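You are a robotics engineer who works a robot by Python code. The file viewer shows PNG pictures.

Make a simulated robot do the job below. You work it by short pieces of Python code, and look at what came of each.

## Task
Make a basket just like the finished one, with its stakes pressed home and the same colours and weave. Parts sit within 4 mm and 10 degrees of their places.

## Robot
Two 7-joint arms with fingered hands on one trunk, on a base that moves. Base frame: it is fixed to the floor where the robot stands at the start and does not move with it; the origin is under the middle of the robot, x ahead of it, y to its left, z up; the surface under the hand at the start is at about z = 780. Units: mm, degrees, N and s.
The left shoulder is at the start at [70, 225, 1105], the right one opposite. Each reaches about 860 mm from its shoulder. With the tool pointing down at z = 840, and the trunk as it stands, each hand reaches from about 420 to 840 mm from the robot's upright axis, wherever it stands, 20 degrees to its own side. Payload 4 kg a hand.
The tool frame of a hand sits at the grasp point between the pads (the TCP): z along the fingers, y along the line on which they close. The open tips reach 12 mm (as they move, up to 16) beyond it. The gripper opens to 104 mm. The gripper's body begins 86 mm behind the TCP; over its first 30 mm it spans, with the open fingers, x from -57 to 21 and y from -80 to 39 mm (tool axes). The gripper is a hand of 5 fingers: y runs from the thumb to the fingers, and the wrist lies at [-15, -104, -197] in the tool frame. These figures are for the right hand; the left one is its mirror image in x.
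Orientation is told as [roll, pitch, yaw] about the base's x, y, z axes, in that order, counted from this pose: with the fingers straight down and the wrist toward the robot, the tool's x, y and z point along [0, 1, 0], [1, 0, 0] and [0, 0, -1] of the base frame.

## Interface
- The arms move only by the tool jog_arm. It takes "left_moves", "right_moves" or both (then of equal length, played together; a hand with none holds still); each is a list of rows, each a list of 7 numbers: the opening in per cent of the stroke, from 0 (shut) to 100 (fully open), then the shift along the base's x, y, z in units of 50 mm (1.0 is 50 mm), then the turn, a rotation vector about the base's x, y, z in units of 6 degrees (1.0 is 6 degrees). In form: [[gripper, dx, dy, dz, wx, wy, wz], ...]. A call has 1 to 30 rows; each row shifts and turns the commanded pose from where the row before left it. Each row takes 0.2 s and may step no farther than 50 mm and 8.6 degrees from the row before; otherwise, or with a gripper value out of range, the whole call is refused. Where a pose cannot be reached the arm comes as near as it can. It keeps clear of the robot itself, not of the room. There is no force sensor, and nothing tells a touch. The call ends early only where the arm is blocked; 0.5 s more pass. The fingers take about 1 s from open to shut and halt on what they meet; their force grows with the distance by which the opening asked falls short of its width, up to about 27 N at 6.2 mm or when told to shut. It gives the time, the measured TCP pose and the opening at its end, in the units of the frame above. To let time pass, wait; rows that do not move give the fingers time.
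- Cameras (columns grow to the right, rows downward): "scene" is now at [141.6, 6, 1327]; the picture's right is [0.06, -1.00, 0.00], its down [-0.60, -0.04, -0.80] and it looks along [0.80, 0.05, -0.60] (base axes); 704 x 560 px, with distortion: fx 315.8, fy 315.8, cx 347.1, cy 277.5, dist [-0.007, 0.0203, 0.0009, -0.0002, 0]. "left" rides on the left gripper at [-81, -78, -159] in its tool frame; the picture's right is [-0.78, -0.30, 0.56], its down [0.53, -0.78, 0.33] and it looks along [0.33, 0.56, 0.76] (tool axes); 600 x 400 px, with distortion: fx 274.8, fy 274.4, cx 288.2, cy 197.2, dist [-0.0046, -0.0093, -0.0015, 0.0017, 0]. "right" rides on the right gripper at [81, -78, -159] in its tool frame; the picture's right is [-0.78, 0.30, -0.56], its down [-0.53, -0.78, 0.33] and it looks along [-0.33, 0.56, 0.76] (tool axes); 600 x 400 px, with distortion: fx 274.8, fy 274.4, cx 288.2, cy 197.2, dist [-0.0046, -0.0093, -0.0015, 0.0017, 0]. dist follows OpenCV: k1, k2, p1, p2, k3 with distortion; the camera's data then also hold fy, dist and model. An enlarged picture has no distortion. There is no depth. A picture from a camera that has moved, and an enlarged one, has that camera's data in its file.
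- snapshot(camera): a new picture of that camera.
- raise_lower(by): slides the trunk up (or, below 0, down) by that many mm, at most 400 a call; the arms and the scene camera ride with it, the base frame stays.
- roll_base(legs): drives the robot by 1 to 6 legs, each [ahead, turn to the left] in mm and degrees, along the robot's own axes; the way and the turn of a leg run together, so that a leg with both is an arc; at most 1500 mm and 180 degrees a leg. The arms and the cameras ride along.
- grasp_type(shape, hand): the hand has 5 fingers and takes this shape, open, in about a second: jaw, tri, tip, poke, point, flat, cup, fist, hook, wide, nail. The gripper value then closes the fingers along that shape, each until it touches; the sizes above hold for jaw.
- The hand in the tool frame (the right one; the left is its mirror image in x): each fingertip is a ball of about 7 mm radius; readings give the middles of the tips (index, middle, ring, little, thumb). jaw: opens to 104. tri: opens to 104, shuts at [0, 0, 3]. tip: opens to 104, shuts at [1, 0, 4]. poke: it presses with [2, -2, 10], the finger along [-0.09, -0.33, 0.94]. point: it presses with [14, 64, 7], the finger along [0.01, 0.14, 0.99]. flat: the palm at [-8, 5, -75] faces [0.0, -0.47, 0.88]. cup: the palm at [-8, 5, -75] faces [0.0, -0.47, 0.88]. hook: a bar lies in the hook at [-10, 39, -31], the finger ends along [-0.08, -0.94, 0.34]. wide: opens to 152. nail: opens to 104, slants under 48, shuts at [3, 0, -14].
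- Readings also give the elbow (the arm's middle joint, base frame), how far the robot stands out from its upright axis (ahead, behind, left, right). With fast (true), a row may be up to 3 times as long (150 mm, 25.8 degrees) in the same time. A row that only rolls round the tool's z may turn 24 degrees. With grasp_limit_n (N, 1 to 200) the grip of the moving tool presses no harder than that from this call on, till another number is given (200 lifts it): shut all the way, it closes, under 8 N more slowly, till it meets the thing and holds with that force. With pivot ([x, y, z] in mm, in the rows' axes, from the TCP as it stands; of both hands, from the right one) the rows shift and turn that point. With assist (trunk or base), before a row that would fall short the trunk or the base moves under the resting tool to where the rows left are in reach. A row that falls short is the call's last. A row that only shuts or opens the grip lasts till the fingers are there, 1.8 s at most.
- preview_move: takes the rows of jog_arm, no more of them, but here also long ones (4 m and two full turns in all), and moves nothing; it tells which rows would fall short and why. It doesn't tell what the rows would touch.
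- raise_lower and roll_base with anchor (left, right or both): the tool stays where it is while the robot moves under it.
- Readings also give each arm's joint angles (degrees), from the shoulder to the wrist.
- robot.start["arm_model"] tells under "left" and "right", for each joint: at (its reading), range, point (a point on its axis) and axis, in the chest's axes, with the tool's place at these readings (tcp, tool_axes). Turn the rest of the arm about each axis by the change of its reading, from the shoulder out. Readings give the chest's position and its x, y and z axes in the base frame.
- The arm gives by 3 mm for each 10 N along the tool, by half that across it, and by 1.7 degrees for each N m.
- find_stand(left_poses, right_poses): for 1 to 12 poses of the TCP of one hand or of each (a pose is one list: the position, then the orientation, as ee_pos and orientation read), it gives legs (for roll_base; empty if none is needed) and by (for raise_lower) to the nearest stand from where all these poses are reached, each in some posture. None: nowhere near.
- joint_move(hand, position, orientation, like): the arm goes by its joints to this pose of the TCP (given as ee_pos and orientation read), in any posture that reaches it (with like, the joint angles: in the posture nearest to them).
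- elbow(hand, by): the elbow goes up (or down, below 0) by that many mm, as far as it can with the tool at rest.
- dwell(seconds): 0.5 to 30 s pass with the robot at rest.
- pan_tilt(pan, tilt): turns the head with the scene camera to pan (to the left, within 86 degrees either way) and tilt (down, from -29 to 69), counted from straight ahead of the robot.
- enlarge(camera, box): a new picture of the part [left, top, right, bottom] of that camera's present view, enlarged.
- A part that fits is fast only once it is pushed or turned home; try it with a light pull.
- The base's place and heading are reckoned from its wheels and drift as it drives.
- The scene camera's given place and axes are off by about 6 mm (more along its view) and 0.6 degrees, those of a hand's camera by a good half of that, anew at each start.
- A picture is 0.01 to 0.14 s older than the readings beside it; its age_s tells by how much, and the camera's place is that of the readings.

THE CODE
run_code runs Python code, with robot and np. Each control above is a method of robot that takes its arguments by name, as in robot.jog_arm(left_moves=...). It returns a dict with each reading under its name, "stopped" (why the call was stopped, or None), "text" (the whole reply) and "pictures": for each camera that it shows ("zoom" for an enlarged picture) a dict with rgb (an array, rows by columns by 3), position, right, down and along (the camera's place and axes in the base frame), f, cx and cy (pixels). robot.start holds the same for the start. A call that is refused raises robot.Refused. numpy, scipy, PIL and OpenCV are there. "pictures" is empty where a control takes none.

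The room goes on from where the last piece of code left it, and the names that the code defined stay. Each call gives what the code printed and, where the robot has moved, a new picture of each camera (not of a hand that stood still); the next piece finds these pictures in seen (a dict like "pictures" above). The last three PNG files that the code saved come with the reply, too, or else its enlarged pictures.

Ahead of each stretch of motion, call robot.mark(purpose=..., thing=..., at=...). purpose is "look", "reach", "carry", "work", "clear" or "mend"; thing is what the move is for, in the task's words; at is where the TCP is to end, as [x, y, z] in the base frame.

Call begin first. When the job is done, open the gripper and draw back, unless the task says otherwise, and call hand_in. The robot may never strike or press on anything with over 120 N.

Request:
begin()

```text
The code runs in /workdir/runs/start0.
time: 0.0
left_ee_pos: [534.0, 244.5, 1097.8]
left_orientation: [-0.1, 0.0, 0.1]
left_width: 103.6
left_shape: jaw
left_fingertips: [[-6.4, 59.2, 3.2], [11.3, 59.3, 4.5], [27.9, 59.7, 0.0], [42.7, 56.6, -19.3], [0.0, -58.2, 2.4]]
left_joint angles: [76.6, 41.2, -33.1, 108.2, 58.7, -115.2, 41.2]
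left_elbow: [323.3, 434.1, 1062.2]
right_ee_pos: [539.0, -217.8, 1052.5]
right_orientation: [0.0, 0.0, 0.0]
right_width: 103.6
right_shape: jaw
right_fingertips: [[6.3, 58.3, 2.8], [-11.5, 59.1, 4.2], [-28.7, 58.9, 0.4], [-42.8, 56.9, -18.8], [0.1, -59.2, 1.7]]
right_joint angles: [67.9, 36.2, -30.9, 111.8, 50.5, -115.2, 41.8]
right_elbow: [328.5, -412.3, 1019.3]
trunk travel left (down, up): [-600.0, 340.0]
robot x, y, heading: [2.8, 1.0, -0.1]
stands out: [616.0, 270.0, 515.0, 491.0]
chest position: [-0.4, -0.7, 1105.6]
chest axes: [[1.0, 0.0, -0.0002], [0.0, 1.0, 0.0], [0.0002, 0.0, 1.0]]
head pan, tilt: [3.7, 37.1]
at 0 s; pictures: scene, right, left
```

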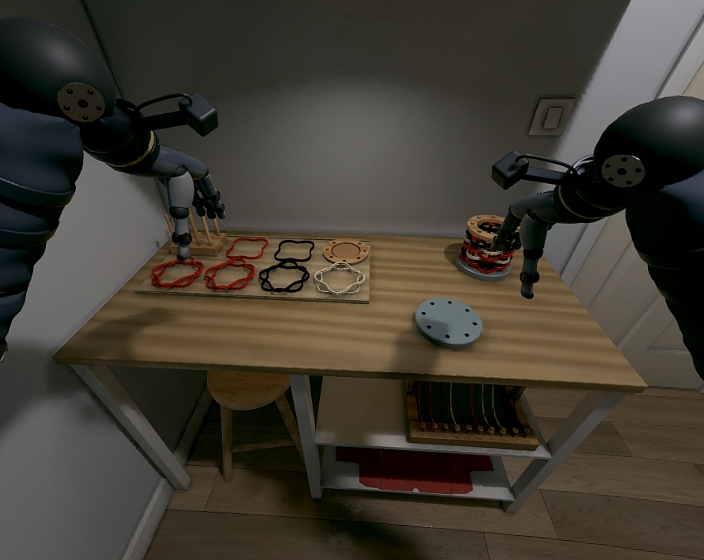

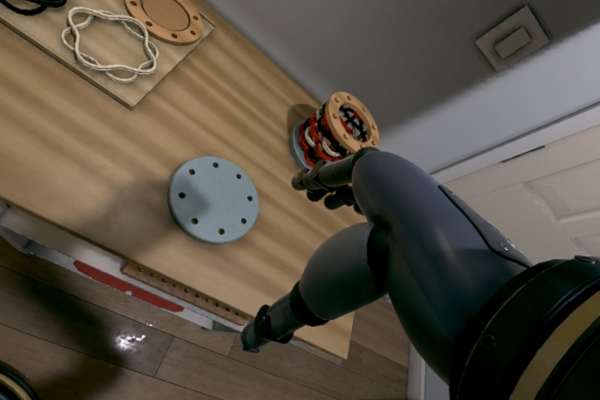

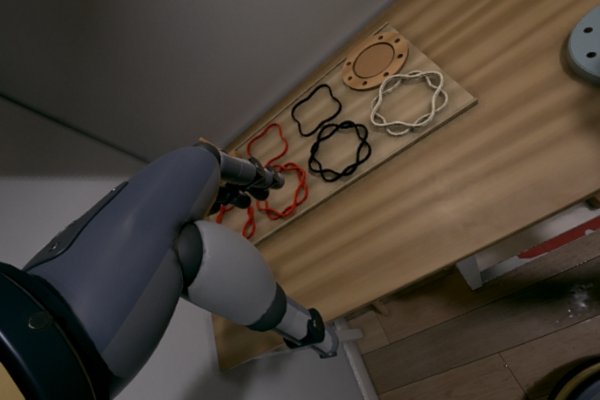

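```python
from PIL import Image
import cv2, json
def save(p,name):
    Image.fromarray(p['rgb']).save(name)
r=robot.enlarge(camera='scene',box=[440,195,540,295]); z1=r['pictures']['zoom']; save(z1,'a.png')
print(z1['rgb'].shape, {k:v for k,v in z1.items() if k!='rgb'})
r=robot.enlarge(camera='scene',box=[130,190,270,310]); z2=r['pictures']['zoom']; save(z2,'b.png')
r=robot.enlarge(camera='scene',box=[240,210,380,320]); z3=r['pictures']['zoom']; save(z3,'c.png')
print(robot.start.keys())
print(robot.start['arm_model'])
```

```text
(563, 704, 3) {'position': array([ 141.6,    6. , 1327. ]), 'right': array([ 0.0648, -0.9979,  0.    ]), 'down': array([-0.6018, -0.0391, -0.7977]), 'along': array([ 0.796 ,  0.0517, -0.603 ]), 'f': 1775.6, 'cx': -451.9, 'cy': 464.9, 'age_s': 0.045}
dict_keys(['stopped', 'text', 'time', 'left_ee_pos', 'left_orientation', 'left_width', 'left_shape', 'left_fingertips', 'left_joint angles', 'left_elbow', 'right_ee_pos', 'right_orientation', 'right_width', 'right_shape', 'right_fingertips', 'right_joint angles', 'right_elbow', 'trunk travel left (down, up)', 'robot x, y, heading', 'stands out', 'chest position', 'chest axes', 'head pan, tilt', 'pictures', 'arm_model'])
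{'left': {'at': [76.64, 41.22, -33.14, 108.22, 58.72, -115.17, 41.23], 'range': [[-66.0, 170.0], [-23.0, 147.0], [-147.0, 147.0], [2.0, 144.0], [-164.0, 164.0], [-115.0, 115.0], [-172.0, 172.0]], 'point': [[69.8, 155.0, 0.1], [69.8, 225.0, 0.1], [142.2, 290.2, -17.1], [322.2, 434.2, -42.6], [368.0, 385.0, 33.0], [428.6, 259.2, 191.0], [461.8, 259.2, 147.0]], 'axis': [[0.0, -1.0, 0.0], [0.2308, 0.0, 0.973], [-0.7319, -0.659, 0.1736], [0.4107, -0.6298, -0.6592], [-0.2876, 0.5966, -0.7492], [-0.5262, -0.7521, -0.3969], [-0.602, -0.0002, 0.7985]], 'slides': [False, False, False, False, False, False, False], 'tcp': [533.1, 244.2, -6.3], 'tool_axes': [[-0.0001, 1.0, 0.0001], [1.0, 0.0001, 0.0002], [0.0002, 0.0001, -1.0]]}, 'right': {'at': [67.92, 36.21, -30.88, 111.76, 50.52, -115.17, 41.84], 'range': [[-66.0, 170.0], [-23.0, 147.0], [-147.0, 147.0], [2.0, 144.0], [-164.0, 164.0], [-115.0, 115.0], [-172.0, 172.0]], 'point': [[69.8, -155.0, 0.1], [69.8, -225.0, 0.1], [143.8, -283.5, -29.9], [328.6, -411.7, -86.4], [375.1, -359.7, -13.0], [434.8, -232.5, 144.1], [467.9, -232.5, 100.2]], 'axis': [[0.0, -1.0, 0.0], [-0.3758, 0.0, -0.9267], [0.7477, -0.5907, -0.3032], [-0.277, -0.6925, 0.6661], [0.2832, 0.6036, 0.7453], [0.5325, -0.7453, 0.4012], [0.6014, -0.0003, -0.7989]], 'slides': [False, False, False, False, False, False, False], 'tcp': [539.1, -217.5, -53.2], 'tool_axes': [[0.0005, 1.0, 0.0], [1.0, -0.0005, -0.0005], [-0.0005, 0.0, -1.0]]}}
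at 0 s; pictures: a.png, b.png, c.png
```

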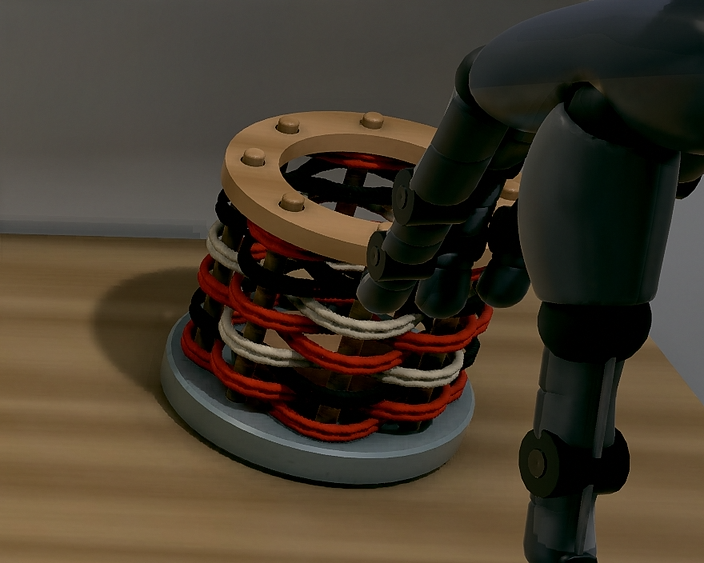

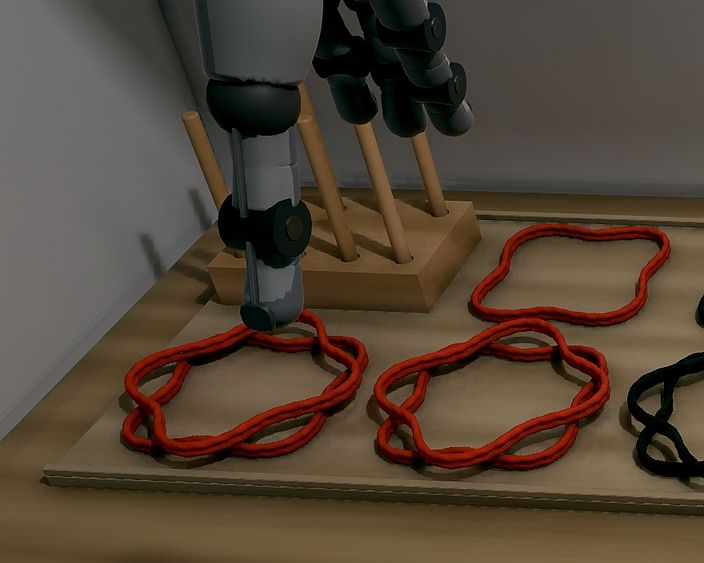

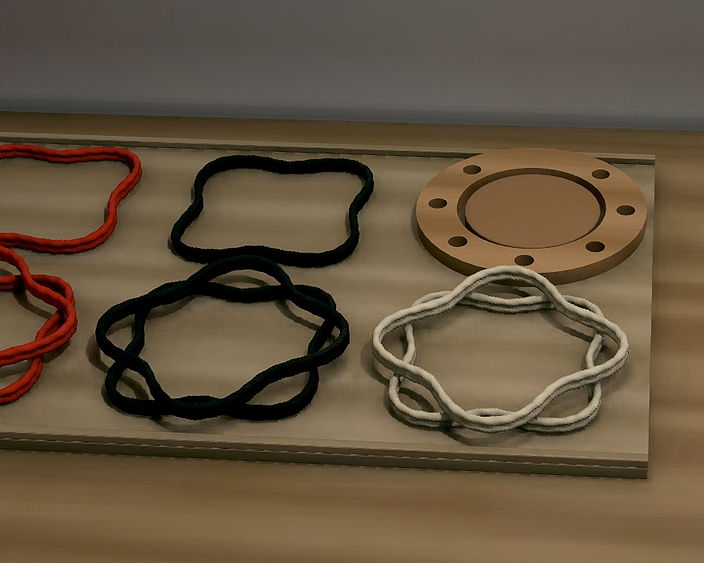

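```python
r=robot.enlarge(camera='right',box=[275,80,405,180]); z4=r['pictures']['zoom']; save(z4,'a.png')
r=robot.enlarge(camera='left',box=[320,20,470,140]); z5=r['pictures']['zoom']; save(z5,'b.png')
r=robot.enlarge(camera='left',box=[200,70,380,240]); z6=r['pictures']['zoom']; save(z6,'c.png')
```

```text
at 0 s; pictures: a.png, b.png, c.png
```

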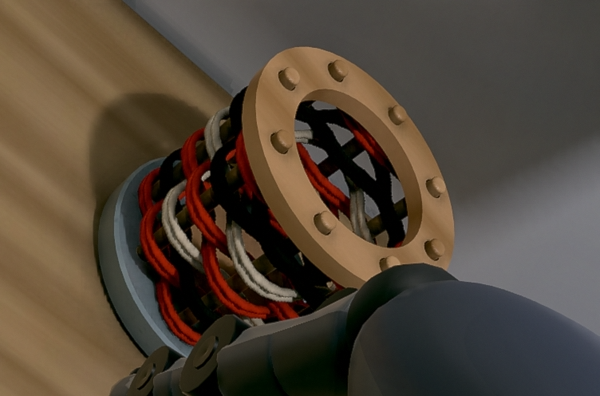

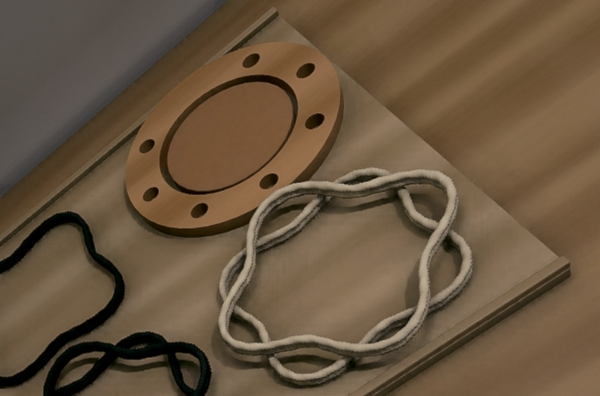

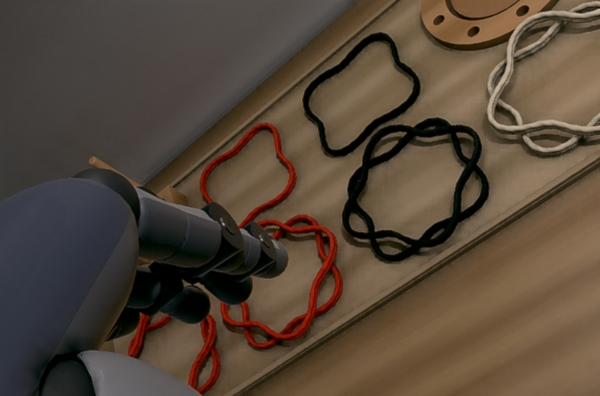

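```python
from scipy.spatial.transform import Rotation as Rot
from scipy.optimize import least_squares
np.set_printoptions(precision=2,suppress=True,linewidth=160)
P0=robot.start['pictures']
for k,p in P0.items(): print(k,{a:b for a,b in p.items() if a!='rgb'})
def ray(p,uv):
    uv=np.array(uv,float).reshape(-1,2)
    fx=p['f']; fy=p.get('fy',fx)
    if p.get('dist') is not None:
        K=np.array([[fx,0,p['cx']],[0,fy,p['cy']],[0,0,1.]])
        n=cv2.undistortPoints(uv.reshape(-1,1,2),K,np.array(p['dist'],float)).reshape(-1,2)
    else:
        n=(uv-[p['cx'],p['cy']])/[fx,fy]
    d=n[:,:1]*np.array(p['right'])+n[:,1:]*np.array(p['down'])+np.array(p['along'])
    return d/np.linalg.norm(d,axis=1,keepdims=True)
def onz(p,uv,z):
    d=ray(p,uv); o=np.array(p['position'])
    t=(z-o[2])/d[:,2]
    return (o+d*t[:,None]).squeeze()
def proj(p,X):
    X=np.array(X,float).reshape(-1,3)-np.array(p['position'])
    c=np.stack([X@np.array(p['right']),X@np.array(p['down']),X@np.array(p['along'])],1)
    x=c[:,0]/c[:,2]; y=c[:,1]/c[:,2]
    if p.get('dist') is not None:
        k1,k2,p1,p2,k3=p['dist']; r2=x*x+y*y; s=1+k1*r2+k2*r2*r2+k3*r2**3
        x,y=x*s+2*p1*x*y+p2*(r2+2*x*x), y*s+p1*(r2+2*y*y)+2*p2*x*y
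    return np.stack([x*p['f']+p['cx'],y*p.get('fy',p['f'])+p['cy']],1).squeeze()
def tri(obs):
    A=np.zeros((3,3));b=np.zeros(3)
    for p,uv in obs:
        d=ray(p,uv)[0];o=np.array(p['position']);M=np.eye(3)-np.outer(d,d);A+=M;b+=M@o
    X=np.linalg.solve(A,b)
    res=[np.linalg.norm(np.cross(X-np.array(p['position']),ray(p,uv)[0])) for p,uv in obs]
    return X,np.round(res,1)
S=P0['scene']
print('base',tri([(S,(448.5,320)),(P0['right'],(213,198))]))
print('rim',tri([(z3,(531,208)),(z5,(234,130))]))
print('tray corner',tri([(z3,(648,455)),(z5,(569,259))]))
print('model top',tri([(z1,(253,154)),(z4,(288,76))]))
for n,uv in dict(red1=(177,273),red2=(230,275),black=(284,277),white=(339,279),red3=(248,247),black3=(294,250),rim=(345,250),rack=(197,243)).items(): print(n,onz(S,uv,795))
for uv in [(54,357),(646,387),(520,238),(175,236)]: print(onz(S,uv,780))
r=robot.enlarge(camera='scene',box=[400,285,500,360]); z7=r['pictures']['zoom']; save(z7,'a.png')
r=robot.enlarge(camera='right',box=[155,145,275,250]); z8=r['pictures']['zoom']; save(z8,'b.png')
r=robot.enlarge(camera='scene',box=[150,190,240,265]); z9=r['pictures']['zoom']; save(z9,'c.png')
```

```text
scene {'position': array([ 141.6,    6. , 1327. ]), 'right': array([ 0.06, -1.  ,  0.  ]), 'down': array([-0.6 , -0.04, -0.8 ]), 'along': array([ 0.8 ,  0.05, -0.6 ]), 'f': 315.8, 'cx': 347.1, 'cy': 277.5, 'fy': 315.8, 'dist': array([-0.01,  0.02,  0.  , -0.  ,  0.  ]), 'model': 'radial', 'age_s': 0.045}
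right {'position': array([ 461.2, -136.4, 1210.9]), 'right': array([ 0.29, -0.78,  0.56]), 'down': array([-0.78, -0.53, -0.33]), 'along': array([ 0.56, -0.33, -0.76]), 'f': 274.8, 'cx': 288.2, 'cy': 197.2, 'fy': 274.4, 'dist': array([-0.  , -0.01, -0.  ,  0.  ,  0.  ]), 'model': 'radial', 'age_s': 0.051}
left {'position': array([ 457.1,  163.8, 1256.8]), 'right': array([-0.3 , -0.78, -0.56]), 'down': array([-0.78,  0.53, -0.33]), 'along': array([ 0.56,  0.33, -0.76]), 'f': 274.8, 'cx': 288.2, 'cy': 197.2, 'fy': 274.4, 'dist': array([-0.  , -0.01, -0.  ,  0.  ,  0.  ]), 'model': 'radial', 'age_s': 0.03}
base (array([ 659.74, -187.66,  826.54]), array([0.6, 0.6]))
rim (array([936.67,  62.35, 825.45]), array([0.4, 0.4]))
tray corner (array([732.82,  -8.35, 812.22]), array([1.7, 1.7]))
model top (array([ 876.26, -265.12,  957.83]), array([3.6, 3.6]))
red1 [834.08 536.52 795.  ]
red2 [834.31 382.47 795.  ]
black [834.8  228.08 795.  ]
white [835.53  73.61 795.  ]
red3 [985.24 379.11 795.  ]
black3 [976.81 228.32 795.  ]
rim [987.18  67.57 795.  ]
rack [999.07 553.32 795.  ]
[542.59 660.13 780.  ]
[ 548.51 -552.72  780.  ]
[1128.06 -527.1   780.  ]
[1064.34  665.93  780.  ]
at 0 s; pictures: a.png, b.png, c.png
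```

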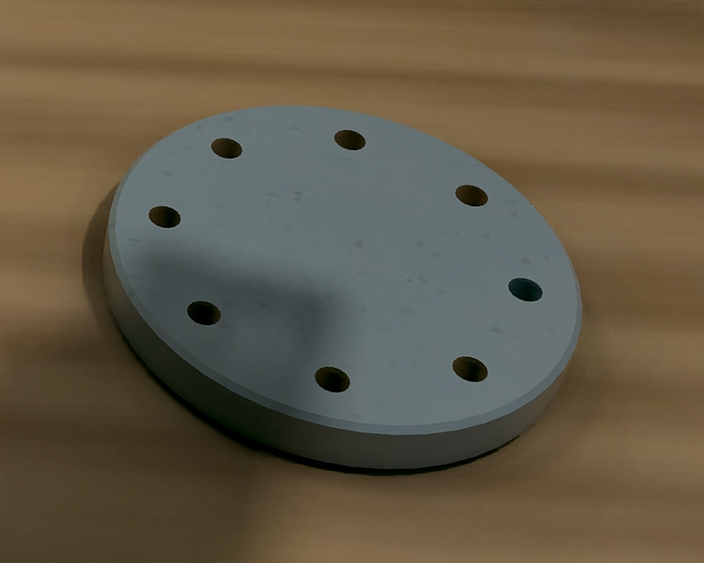

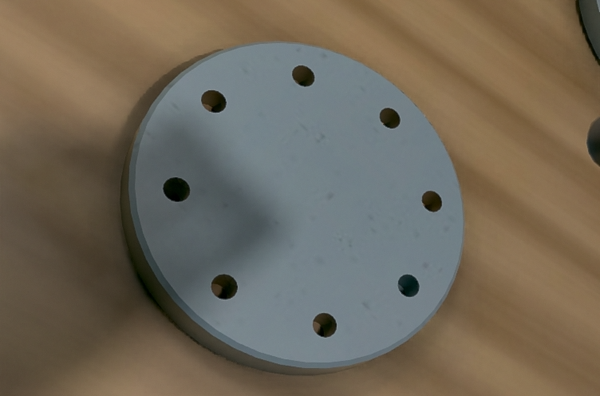

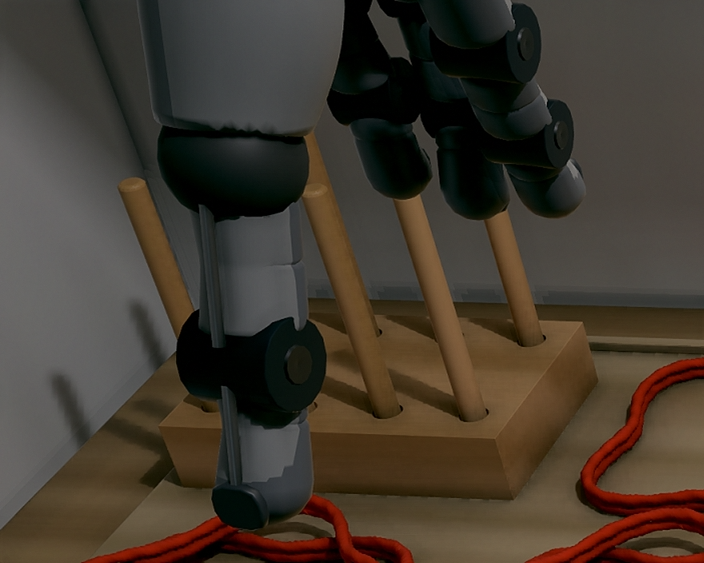

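```python
hs=[(227,148),(350,140),(471,195),(525,289),(470,369),(333,379),(204,313),(165,216)]
hr=[(213,101),(303,76),(390,118),(431,201),(408,286),(324,325),(224,286),(176,189)]
H=[]
for a,b in zip(hs,hr):
    X,res=tri([(z7,a),(z8,b)]);H.append(X);print(X,res)
H=np.array(H);c=H.mean(0);print(c,np.linalg.norm(H-c,axis=1),np.degrees(np.arctan2(*(H-c)[:,1::-1].T)))
for n,uv,z in [('wall floor',(150,545),0),('wall floor2',(175,497),0),('leg L',(183,488),0),('leg M',(316,497),0),('leg R',(510,511),0),('stool leg',(228,478),0),('stool seat',(245,408),450),('tableFL',(54,357),800),('tableFR',(646,387),800),('back',(400,236),800)]: print(n,onz(S,uv,z))
print('rack',[onz(z9,uv,z) for uv,z in [((511,497),808),((184,484),808),((597,378),808)]])
r=robot.enlarge(camera='right',box=[200,185,270,245]); save(r['pictures']['zoom'],'a.png')
im=cv2.resize(S['rgb'],None,fx=2,fy=2,interpolation=cv2.INTER_CUBIC); im=(255*(im/255.)**0.6).astype(np.uint8); Image.fromarray(im).save('b.png')
r=robot.enlarge(camera='scene',box=[305,250,375,305]); save(r['pictures']['zoom'],'c.png')
```

```text
[ 644.89 -140.01  886.19] [0.6 0.6]
[ 668.23 -170.98  880.52] [11.9 11.9]
[ 701.14 -219.55  834.29] [18. 18.]
[ 733.24 -269.78  753.24] [10.8 10.8]
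[ 698.71 -264.69  739.11] [8.4 8.4]
[ 636.02 -208.31  796.18] [21.8 21.8]
[ 612.58 -157.79  843.43] [23. 23.]
[ 622.34 -133.75  872.18] [14.1 14.1]
[ 664.64 -195.61  825.64] [ 84.54  60.26  44.5  124.29 115.85  43.    66.76  88.21] [ 109.56   81.72  -33.27  -47.24  -63.75 -156.06  144.01  124.37]
wall floor [409.64 667.35   0.  ]
wall floor2 [540.49 655.52   0.  ]
leg L [569.24 640.73   0.  ]
leg M [569.65 146.7    0.  ]
leg R [ 575.65 -538.89    0.  ]
stool leg [610.37 487.66   0.  ]
stool seat [637.02 342.75 450.  ]
tableFL [527.93 636.21 800.  ]
tableFR [ 533.63 -532.29  800.  ]
back [1079.06 -110.83  800.  ]
rack [array([906.97, 448.06, 808.  ]), array([907.75, 583.21, 808.  ]), array([1000.55,  447.93,  808.  ])]
at 0 s; pictures: a.png, b.png, c.png
```

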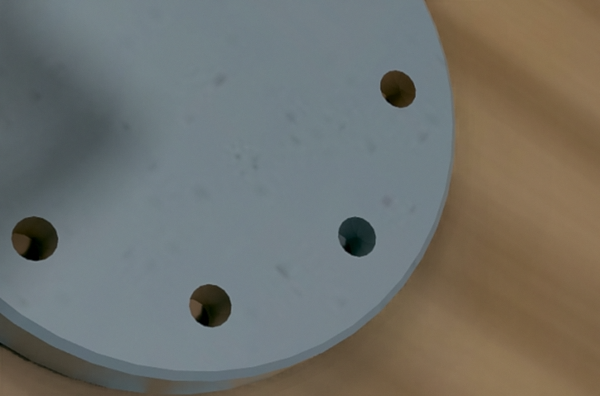

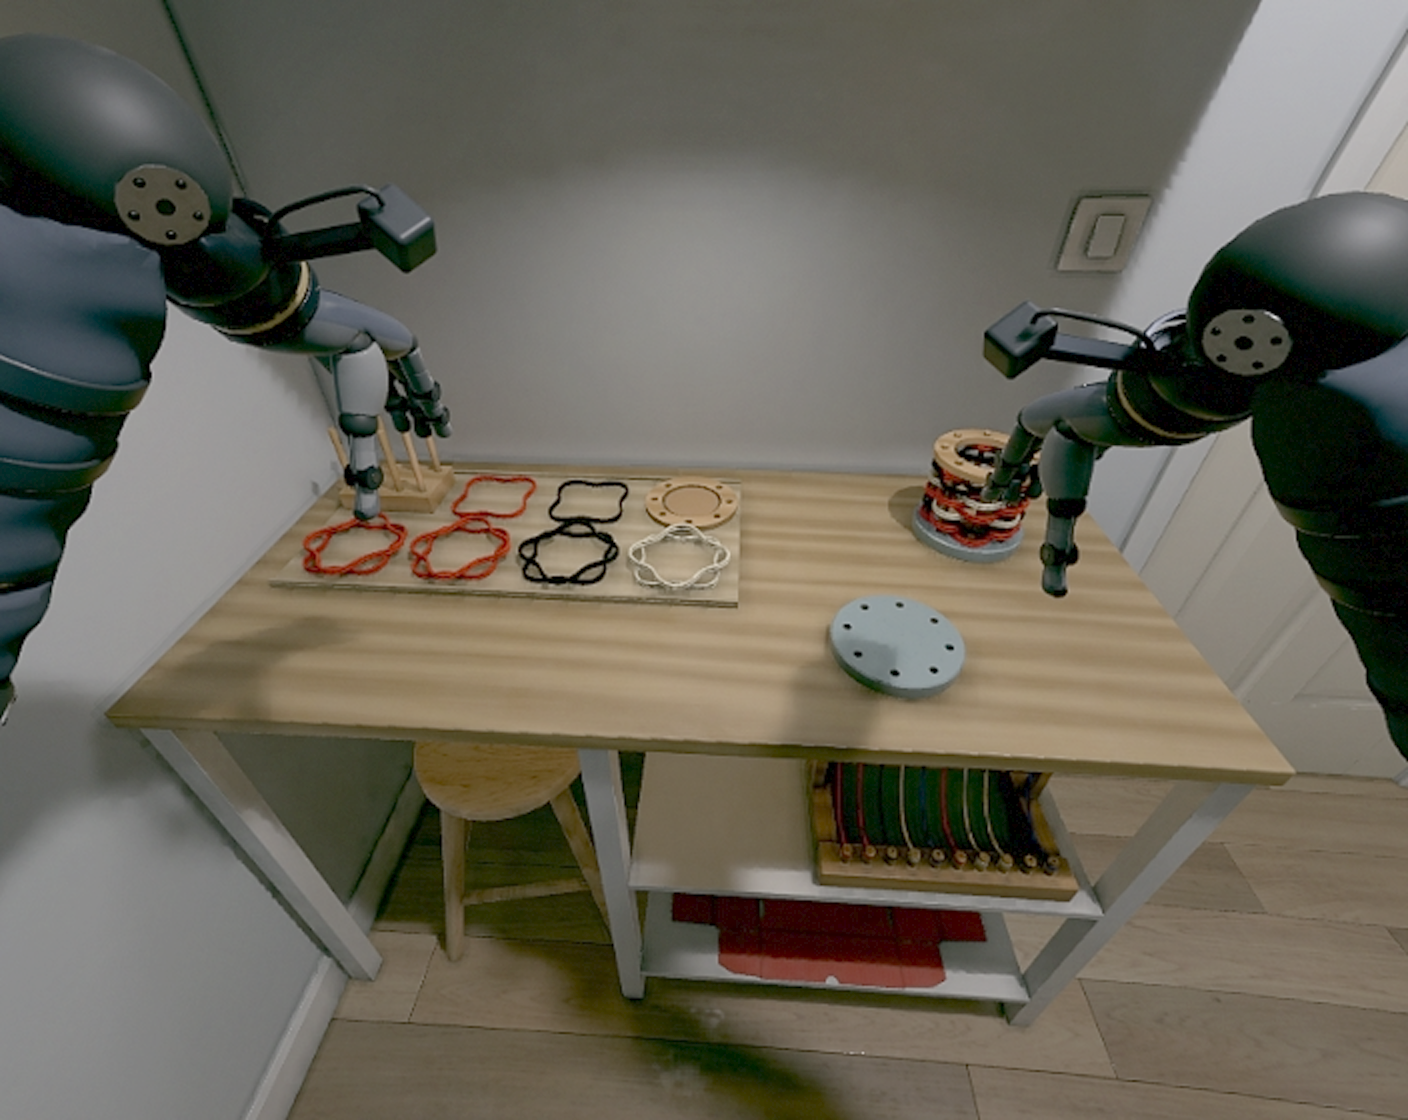

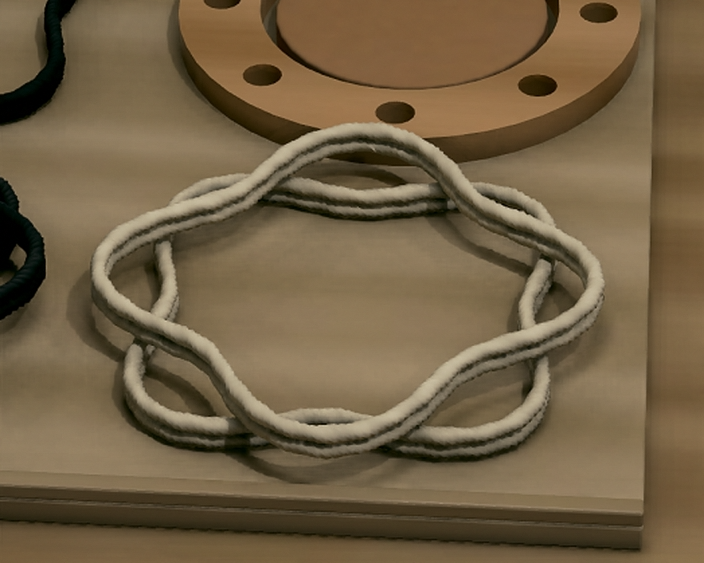

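```python
H=[]
for a,b in zip(hs,hr[1:]+hr[:1]):
    X,res=tri([(z7,a),(z8,b)]);H.append(X);print(X,res)
H=np.array(H);c=H.mean(0);print(c,np.linalg.norm(H-c,axis=1),np.degrees(np.arctan2(*(H-c)[:,1::-1].T)))
AM=robot.start['arm_model']
R0=np.array([[0,1,0],[1,0,0],[0,0,-1.]]).T
def Rrpy(o): return Rot.from_euler('xyz',o,degrees=True).as_matrix()@R0
def rpy(R): return Rot.from_matrix(R@R0.T).as_euler('xyz',degrees=True)
def fk(hand,q):
    m=AM[hand]; R=np.eye(3); t=np.zeros(3); pts=[]
    for i in range(7):
        p=np.array(m['point'][i]); a=np.array(m['axis'][i]); a=a/np.linalg.norm(a)
        pts.append(R@p+t)
        Ri=Rot.from_rotvec(a*np.radians(q[i]-m['at'][i])).as_matrix()
        t=R@(p-Ri@p)+t; R=R@Ri
    return R@np.array(m['tcp'])+t, R@np.array(m['tool_axes']).T, np.array(pts)
def ik(hand,pos,R,stand=(0,0,0,1105.6),q0=None,margin=3,w=0.02):
    m=AM[hand]; rg=np.array(m['range']); Rz=Rot.from_euler('z',stand[2],degrees=True).as_matrix()
    pc=Rz.T@(np.array(pos,float)-[stand[0],stand[1],stand[3]]); Rc=Rz.T@R
    if q0 is None: q0=np.array(m['at'])
    q0=np.clip(q0,rg[:,0]+margin+.1,rg[:,1]-margin-.1)
    def f(q):
        p,Rr,_=fk(hand,q)
        return np.r_[p-pc,200*Rot.from_matrix(Rr@Rc.T).as_rotvec(),w*(q-q0)]
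    s=least_squares(f,q0,bounds=(rg[:,0]+margin,rg[:,1]-margin))
    p,Rr,pts=fk(hand,s.x)
    return s.x,np.linalg.norm(s.fun[:6]),pts@Rz.T+[stand[0],stand[1],stand[3]]
poses=[('rackFL',[985,560,935],15),('rackNL',[925,560,935],15),('rackFR',[985,460,935],15),('red1',[805,520,820],15),('red3',[945,360,815],0),('rim',[937,62,820],-10),('white',[805,72,820],-10),('base hi',[660,-188,1060],-30),('base',[660,-188,850],-30),('baseR',[660,-240,950],-30)]
for stand in [(200,0,0,1105),(230,60,0,1105),(230,100,-10,1105),(230,100,-10,1180)]:
    print(stand)
    for n,p,y in poses:
        q,e,pts=ik('left',p,Rrpy([0,0,y]),stand); print('  ',n,round(e,1),q.round(0),pts[3].round(0))
print(robot.find_stand(left_poses=[p+[0,0,y] for n,p,y in poses])['text'])
```

```text
[ 717.57 -163.59  821.02] [3.2 3.2]
[ 722.81 -205.34  822.98] [2.9 2.9]
[ 696.09 -238.81  825.04] [2.4 2.4]
[ 655.05 -246.22  823.59] [2.3 2.3]
[ 622.37 -222.22  820.58] [2.3 2.3]
[ 616.94 -180.52  818.66] [2.5 2.5]
[ 642.6  -145.7   817.73] [3. 3.]
[ 684.08 -138.66  819.44] [3.2 3.2]
[ 669.69 -192.63  821.13] [56.   54.66 53.33 55.61 55.81 54.18 54.3  55.89] [  31.24  -13.46  -60.24 -105.28 -147.99  167.07  119.99   75.07]
(200, 0, 0, 1105)
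   rackFL 35.3 [ 88.  30. -40.   7.  48. -51. -12.] [ 563.  378. 1112.]
   rackNL 0.1 [ 85.  36. -40.  18.  50. -63. -10.] [ 544.  410. 1097.]
   rackFR 6.3 [ 90.  23. -45.   7.  47. -57.  -3.] [ 580.  338. 1117.]
   red1 0.0 [ 41.  62. -33.  78.  54. -62.  22.] [391. 510. 990.]
   red3 0.0 [ 63.  32. -43.  50.  48. -60.   6.] [531. 389. 986.]
   rim 0.0 [ 66.   9. -55.  54.  36. -65.  27.] [575. 259. 983.]
   white 0.0 [ 54.  24. -56.  96.  32. -81.  44.] [526. 345. 933.]
   base hi 0.0 [  85.  -13.  -57.   88.   48. -104.   52.] [ 588.  137. 1087.]
   base 0.0 [ 60.  -6. -72.  94.  29. -89.  54.] [556. 171. 949.]
   baseR 0.0 [ 73. -17. -67.  83.  37. -94.  54.] [ 569.  110. 1024.]
(230, 60, 0, 1105)
   rackFL 0.1 [ 85.  31. -43.  20.  47. -63.  -2.] [ 590.  443. 1094.]
   rackNL 0.0 [ 69.  46. -38.  56.  48. -74.  12.] [ 527.  515. 1036.]
   rackFR 0.0 [ 76.  33. -44.  47.  42. -72.  19.] [ 581.  451. 1050.]
   red1 0.0 [ 37.  66. -36.  94.  50. -64.  37.] [ 399.  582. 1000.]
   red3 0.0 [ 58.  34. -45.  67.  43. -66.  20.] [545. 458. 967.]
   rim 0.0 [ 65.   5. -58.  59.  32. -69.  36.] [604. 297. 976.]
   white 0.0 [ 55.  18. -61.  98.  28. -86.  52.] [567. 369. 929.]
   base hi 0.0 [ 91. -20. -63.  80.  52. -99.  58.] [ 603.  155. 1121.]
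   base 0.0 [ 62. -16. -76.  86.  27. -89.  58.] [576. 176. 961.]
   baseR 12.4 [ 98. -20. -90.  78.  63. -73.  73.] [ 600.  153. 1147.]
(230, 100, -10, 1105)
   rackFL 0.0 [ 69.  52. -37.  52.  48. -73.  13.] [ 584.  522. 1044.]
   rackNL 0.0 [ 56.  63. -31.  73.  52. -76.  22.] [ 528.  569. 1030.]
   rackFR 0.0 [ 67.  48. -39.  65.  43. -79.  28.] [ 593.  505. 1028.]
   red1 0.0 [ 45.  88. -59. 105.  54. -52.  56.] [ 424.  628. 1090.]
   red3 0.0 [ 49.  47. -40.  80.  42. -68.  30.] [563. 506. 964.]
   rim 0.0 [ 62.  15. -56.  69.  30. -74.  43.] [637. 327. 964.]
   white 0.0 [ 53.  24. -58. 103.  26. -90.  58.] [606. 385. 926.]
   base hi 0.0 [  87.  -18.  -58.   80.   43. -106.   59.] [ 622.  141. 1099.]
   base 0.0 [ 62. -12. -73.  85.  25. -92.  62.] [603. 175. 961.]
   baseR 0.0 [ 86. -20. -77.  72.  47. -88.  67.] [ 613.  128. 1086.]
(230, 100, -10, 1180)
   rackFL 0.0 [ 60.  51. -36.  51.  48. -64.  15.] [ 574.  522. 1088.]
   rackNL 0.0 [ 47.  63. -32.  72.  52. -67.  25.] [ 514.  571. 1083.]
   rackFR 0.0 [ 59.  48. -40.  65.  41. -71.  30.] [ 581.  506. 1073.]
   red1 0.0 [ 34.  82. -58. 100.  44. -45.  62.] [ 437.  622. 1135.]
   red3 0.0 [ 44.  44. -42.  74.  39. -59.  31.] [ 554.  496. 1014.]
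   rim 0.0 [ 57.  13. -58.  63.  26. -65.  44.] [ 622.  319. 1011.]
   white 0.0 [ 46.  24. -61.  98.  20. -81.  59.] [583. 387. 972.]
   base hi 0.0 [  77.  -15.  -64.   85.   37. -102.   61.] [ 623.  153. 1121.]
   base 0.0 [ 55. -11. -77.  81.  19. -84.  62.] [583. 184. 998.]
   baseR 0.0 [ 72. -20. -77.  72.  34. -87.  65.] [ 601.  130. 1091.]
legs: [[0.0, 33.7], [270.4, 0.0], [0.0, -63.7]]
by: 0.0
at 0 s; pictures: scene
```

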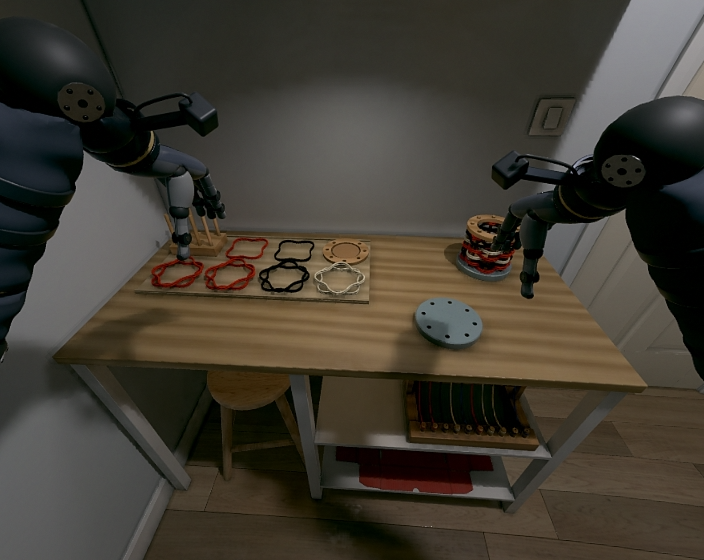

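```python
def gam(p,g=0.6): return (255*(p['rgb']/255.)**g).astype(np.uint8)
za=robot.enlarge(camera='right',box=[0,300,150,400])['pictures']['zoom']; Image.fromarray(gam(za,.5)).save('a.png')
zb=robot.enlarge(camera='left',box=[450,300,600,400])['pictures']['zoom']; Image.fromarray(gam(zb,.5)).save('b.png')
zc=robot.enlarge(camera='scene',box=[455,205,525,285])['pictures']['zoom']; Image.fromarray(cv2.resize(gam(zc,.55),None,fx=1.6,fy=1.6,interpolation=cv2.INTER_CUBIC)).save('c.png')
```

```text
at 0 s; pictures: a.png, b.png, c.png
```

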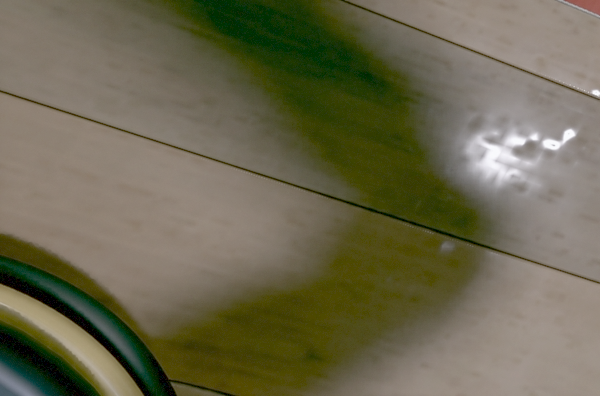

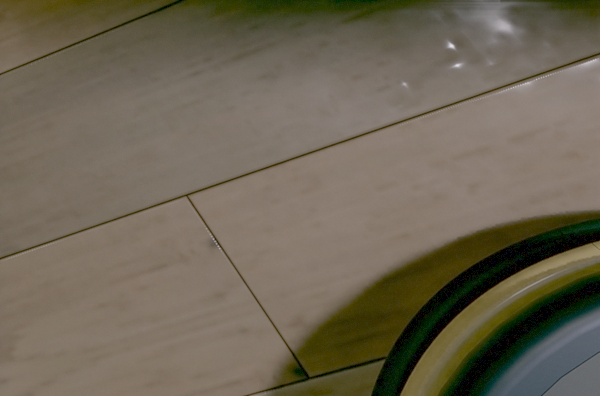

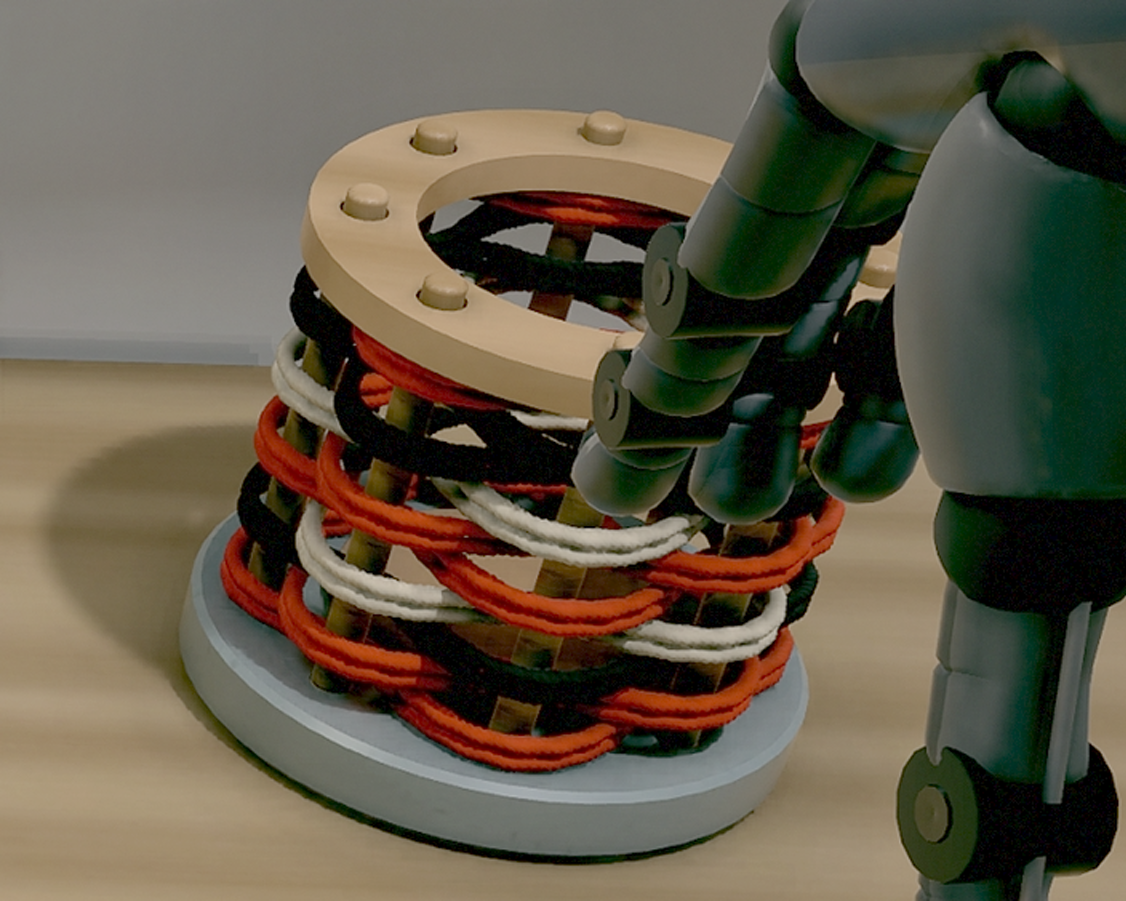

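```python
for z in (30,80,150):
    print(z,onz(za,[(0,256),(90,292),(150,350),(175,395)],z)[:,:2].round(0).tolist(),onz(zb,[(372,395),(400,335),(470,270),(540,235),(599,218)],z)[:,:2].round(0).tolist())
# rack holes and stakes
print(onz(z9,[(473,416),(386,413),(205,407),(530,341),(372,333)],838))
print(onz(z9,[(497,438),(160,428),(583,322)],838))
poses=[('rackFL',[985,560,935],25),('rackNL',[925,560,935],25),('rackFR',[985,460,935],20),('red1',[805,520,820],25),('red3',[945,360,815],0),('rim',[937,62,820],-10),('white',[805,72,820],-10),('base hi',[670,-193,1060],-40),('base',[670,-193,850],-40),('baseR',[660,-245,950],-40),('baseN',[615,-190,950],-40)]
for stand in [(200,0,-30,1105),(210,30,-25,1105),(210,30,-25,1160),(220,40,-20,1160)]:
    print(stand)
    for n,p,y in poses:
        q,e,pts=ik('left',p,Rrpy([0,0,y]),stand); print('  ',n,round(e,1),q.round(0),pts[3].round(0))
```

```text
30 [[264.0, 2.0], [258.0, -63.0], [234.0, -123.0], [213.0, -157.0]] [[196.0, 167.0], [226.0, 124.0], [252.0, 54.0], [261.0, -1.0], [261.0, -41.0]]
80 [[272.0, -4.0], [266.0, -66.0], [244.0, -123.0], [224.0, -156.0]] [[207.0, 167.0], [236.0, 125.0], [261.0, 58.0], [269.0, 5.0], [269.0, -32.0]]
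150 [[284.0, -12.0], [278.0, -71.0], [257.0, -124.0], [238.0, -154.0]] [[222.0, 166.0], [249.0, 128.0], [273.0, 64.0], [280.0, 15.0], [280.0, -21.0]]
[[918.8  460.58 838.  ]
 [918.78 495.95 838.  ]
 [918.58 569.91 838.  ]
 [978.69 461.27 838.  ]
 [981.   529.87 838.  ]]
[[903.34 444.52 838.  ]
 [902.01 579.64 838.  ]
 [995.9  445.23 838.  ]]
(200, 0, -30, 1105)
   rackFL 0.0 [ 68.  76. -32.  28.  54. -64.   1.] [ 611.  388. 1085.]
   rackNL 0.0 [ 21.  67.  41.  56.  29. -82.  -1.] [576. 398. 999.]
   rackFR 0.0 [ 54.  85. -42.  57.  67. -64.  23.] [ 574.  422. 1092.]
   red1 0.0 [  78.  117. -101.   92.   68.  -38.   46.] [ 414.  487. 1129.]
   red3 0.0 [ 48.  91. -66.  78.  79. -38.  26.] [ 550.  439. 1103.]
   rim 0.0 [ 42.  57. -38.  91.  41. -72.  43.] [629. 322. 974.]
   white 0.0 [ 36.  74. -46. 122.  40. -73.  68.] [ 592.  394. 1027.]
   base hi 0.0 [  81.   24.  -50.  113.   58. -112.   58.] [ 698.  114. 1071.]
   base 0.0 [ 51.  29. -57. 119.  31. -95.  55.] [652. 168. 928.]
   baseR 0.0 [  66.   18.  -55.  111.   39. -106.   57.] [672.  86. 986.]
   baseN 0.0 [  65.   23.  -56.  127.   44. -112.   66.] [678. 117. 985.]
(210, 30, -25, 1105)
   rackFL 0.0 [ 61.  73. -32.  43.  54. -67.  13.] [ 592.  445. 1068.]
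   rackNL 0.0 [ 22.  66.  25.  65.  36. -83.  11.] [556. 454. 995.]
   rackFR 0.0 [ 53.  75. -33.  64.  56. -71.  27.] [ 580.  455. 1061.]
   red1 0.0 [ 67. 110. -92.  98.  61. -40.  58.] [ 422.  529. 1141.]
   red3 0.0 [ 40.  81. -49.  82.  66. -47.  32.] [ 552.  477. 1064.]
   rim 0.0 [ 49.  45. -43.  88.  36. -75.  43.] [638. 326. 958.]
   white 0.0 [ 37.  56. -42. 119.  34. -85.  61.] [598. 391. 958.]
   base hi 0.0 [  81.   12.  -51.  105.   51. -112.   55.] [ 684.  114. 1064.]
   base 0.0 [ 55.  18. -62. 110.  30. -94.  55.] [647. 170. 931.]
   baseR 0.0 [  69.    7.  -59.  102.   38. -102.   56.] [661.  96. 997.]
   baseN 0.0 [  66.   12.  -59.  118.   40. -111.   63.] [665. 123. 983.]
(210, 30, -25, 1160)
   rackFL 0.0 [ 51.  73. -31.  43.  58. -60.  15.] [ 585.  448. 1106.]
   rackNL 0.0 [ 15.  62.  28.  65.  36. -77.  11.] [ 544.  450. 1025.]
   rackFR 0.0 [ 46.  76. -35.  64.  58. -63.  31.] [ 573.  459. 1107.]
   red1 0.0 [ 60. 105. -95.  95.  52. -32.  70.] [ 450.  523. 1193.]
   red3 0.0 [ 32.  77. -46.  78.  62. -42.  33.] [ 556.  469. 1094.]
   rim 0.0 [ 45.  44. -44.  84.  33. -69.  44.] [628. 324. 994.]
   white 0.0 [ 32.  55. -45. 115.  28. -78.  63.] [586. 391. 997.]
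   base hi 0.0 [  73.   13.  -53.  109.   46. -109.   55.] [ 679.  126. 1078.]
   base 0.0 [ 50.  19. -65. 108.  24. -88.  55.] [631. 182. 961.]
   baseR 0.0 [ 63.   9. -63. 103.  32. -98.  56.] [ 652.  110. 1019.]
   baseN 0.0 [  59.   14.  -63.  119.   33. -106.   62.] [ 653.  142. 1003.]
(220, 40, -20, 1160)
   rackFL 0.0 [ 55.  67. -32.  47.  52. -63.  18.] [ 582.  466. 1094.]
   rackNL 0.0 [ 48.  85. -48.  68.  68. -56.  33.] [ 514.  521. 1141.]
   rackFR 0.0 [ 50.  67. -33.  65.  50. -68.  31.] [ 576.  467. 1082.]
   red1 0.0 [ -7.  37.  42.  97.  26. -78.  14.] [421. 429. 905.]
   red3 0.0 [ 32.  66. -35.  78.  53. -51.  29.] [ 549.  476. 1046.]
   rim 0.0 [ 49.  36. -48.  81.  31. -70.  44.] [628. 324. 989.]
   white 0.0 [ 37.  46. -49. 112.  25. -81.  60.] [585. 389. 976.]
   base hi 0.0 [  75.    6.  -56.  104.   45. -107.   54.] [ 670.  134. 1085.]
   base 0.0 [ 52.  12. -68. 103.  24. -87.  54.] [625. 184. 964.]
   baseR 0.0 [ 65.   1. -65.  97.  32. -95.  55.] [ 643.  115. 1026.]
   baseN 0.0 [  61.    7.  -66.  113.   32. -104.   62.] [ 645.  148. 1009.]
at 0 s; pictures: none, as the robot has not moved
```

```python
LOG=[]
def st(r):
    global last
    last=r
    print('t',r['time'],'stopped',r['stopped'])
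    for h in ('left','right'):
        print(h,r[h+'_ee_pos'],r[h+'_orientation'],'w',r[h+'_width'],'q',r[h+'_joint angles'],'elb',r[h+'_elbow'])
    print('base',r['robot x, y, heading'],'chest',r['chest position'])
robot.mark(purpose='reach',thing='stakes in the rack',at=[762,244,1158])
r=robot.raise_lower(by=60); st(r)
r=robot.roll_base(legs=[[226,0]]); st(r)
mid=r['pictures']; rmid=r
print(mid.keys())
```

```text
t 1.3 stopped None
left [534.0, 244.4, 1158.8] [-0.1, 0.0, 0.1] w 103.6 q [76.1, 41.1, -32.9, 108.4, 58.4, -115.2, 41.2] elb [323.8, 433.4, 1122.3]
right [539.4, -218.2, 1110.8] [0.0, 0.1, -0.1] w 103.6 q [67.4, 36.2, -30.7, 111.9, 50.2, -115.0, 41.7] elb [328.7, -414.8, 1080.6]
base [2.8, 1.0, -0.1] chest [0.6, -0.4, 1166.3]
t 3.4 stopped None
left [762.5, 249.8, 1158.3] [0.0, 0.2, 0.4] w 103.6 q [76.2, 41.1, -32.9, 108.4, 58.4, -115.2, 41.2] elb [549.6, 439.2, 1121.6]
right [772.2, -211.6, 1111.4] [0.0, 0.0, 0.3] w 103.6 q [67.5, 36.2, -30.7, 111.9, 50.3, -115.1, 41.7] elb [560.9, -409.2, 1077.9]
base [230.2, 3.7, 0.4] chest [232.0, 3.0, 1165.4]
dict_keys([])
at 3 s; pictures: scene, right, left
```

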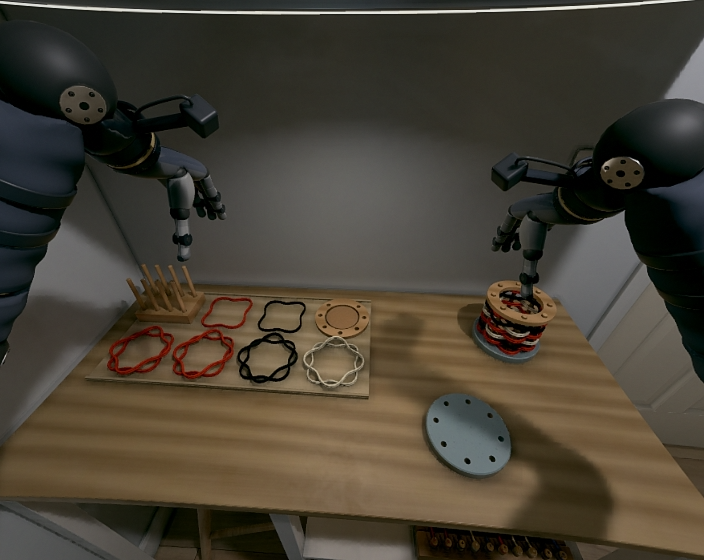

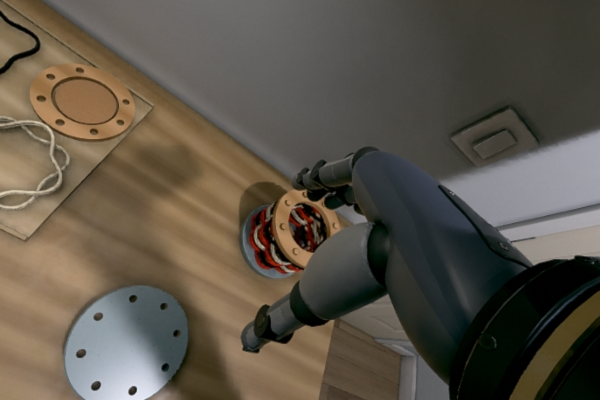

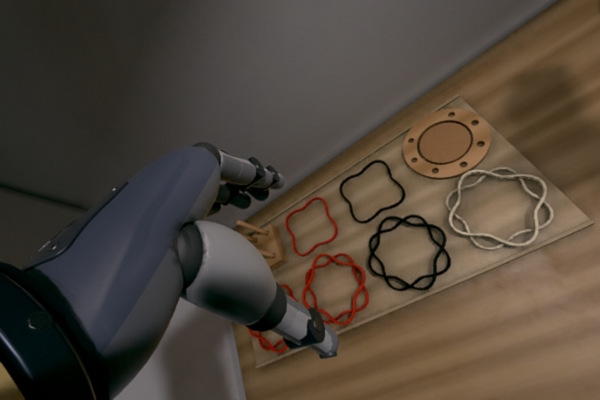

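```python
def Z(cam,box,name=None,g=0.7,s=1.0):
    p=robot.enlarge(camera=cam,box=[int(b) for b in box])['pictures']['zoom']
    if name:
        im=gam(p,g)
        if s!=1: im=cv2.resize(im,None,fx=s,fy=s,interpolation=cv2.INTER_CUBIC)
        Image.fromarray(im).save(name)
    return p
M=dict(seen)
m1=Z('scene',[455,272,575,368],'a.png',0.6,1.6)
m2=Z('scene',[115,252,215,332],'b.png',0.7,1.6)
m3=Z('right',[215,180,365,290],'c.png',0.6,1.6)
m4=Z('scene',[410,385,530,481]); m5=Z('right',[35,275,215,400]); m6=Z('right',[10,50,160,150]); m7=Z('left',[380,90,530,190]); m8=Z('scene',[290,290,400,400]); m9=Z('left',[430,155,595,265])
print(M['scene']['position'],M['left']['position'],M['right']['position'])
print([ray(M['scene'],uv) for uv in [(10,4),(350,13),(690,3)]])
```

```text
[ 373.     9.5 1388.5] [ 686.7  168.9 1316.8] [ 693.6 -130.5 1269. ]
[array([[0.74, 0.67, 0.03]]), array([[1.  , 0.06, 0.05]]), array([[ 0.82, -0.57,  0.03]])]
at 3 s; pictures: a.png, b.png, c.png
```

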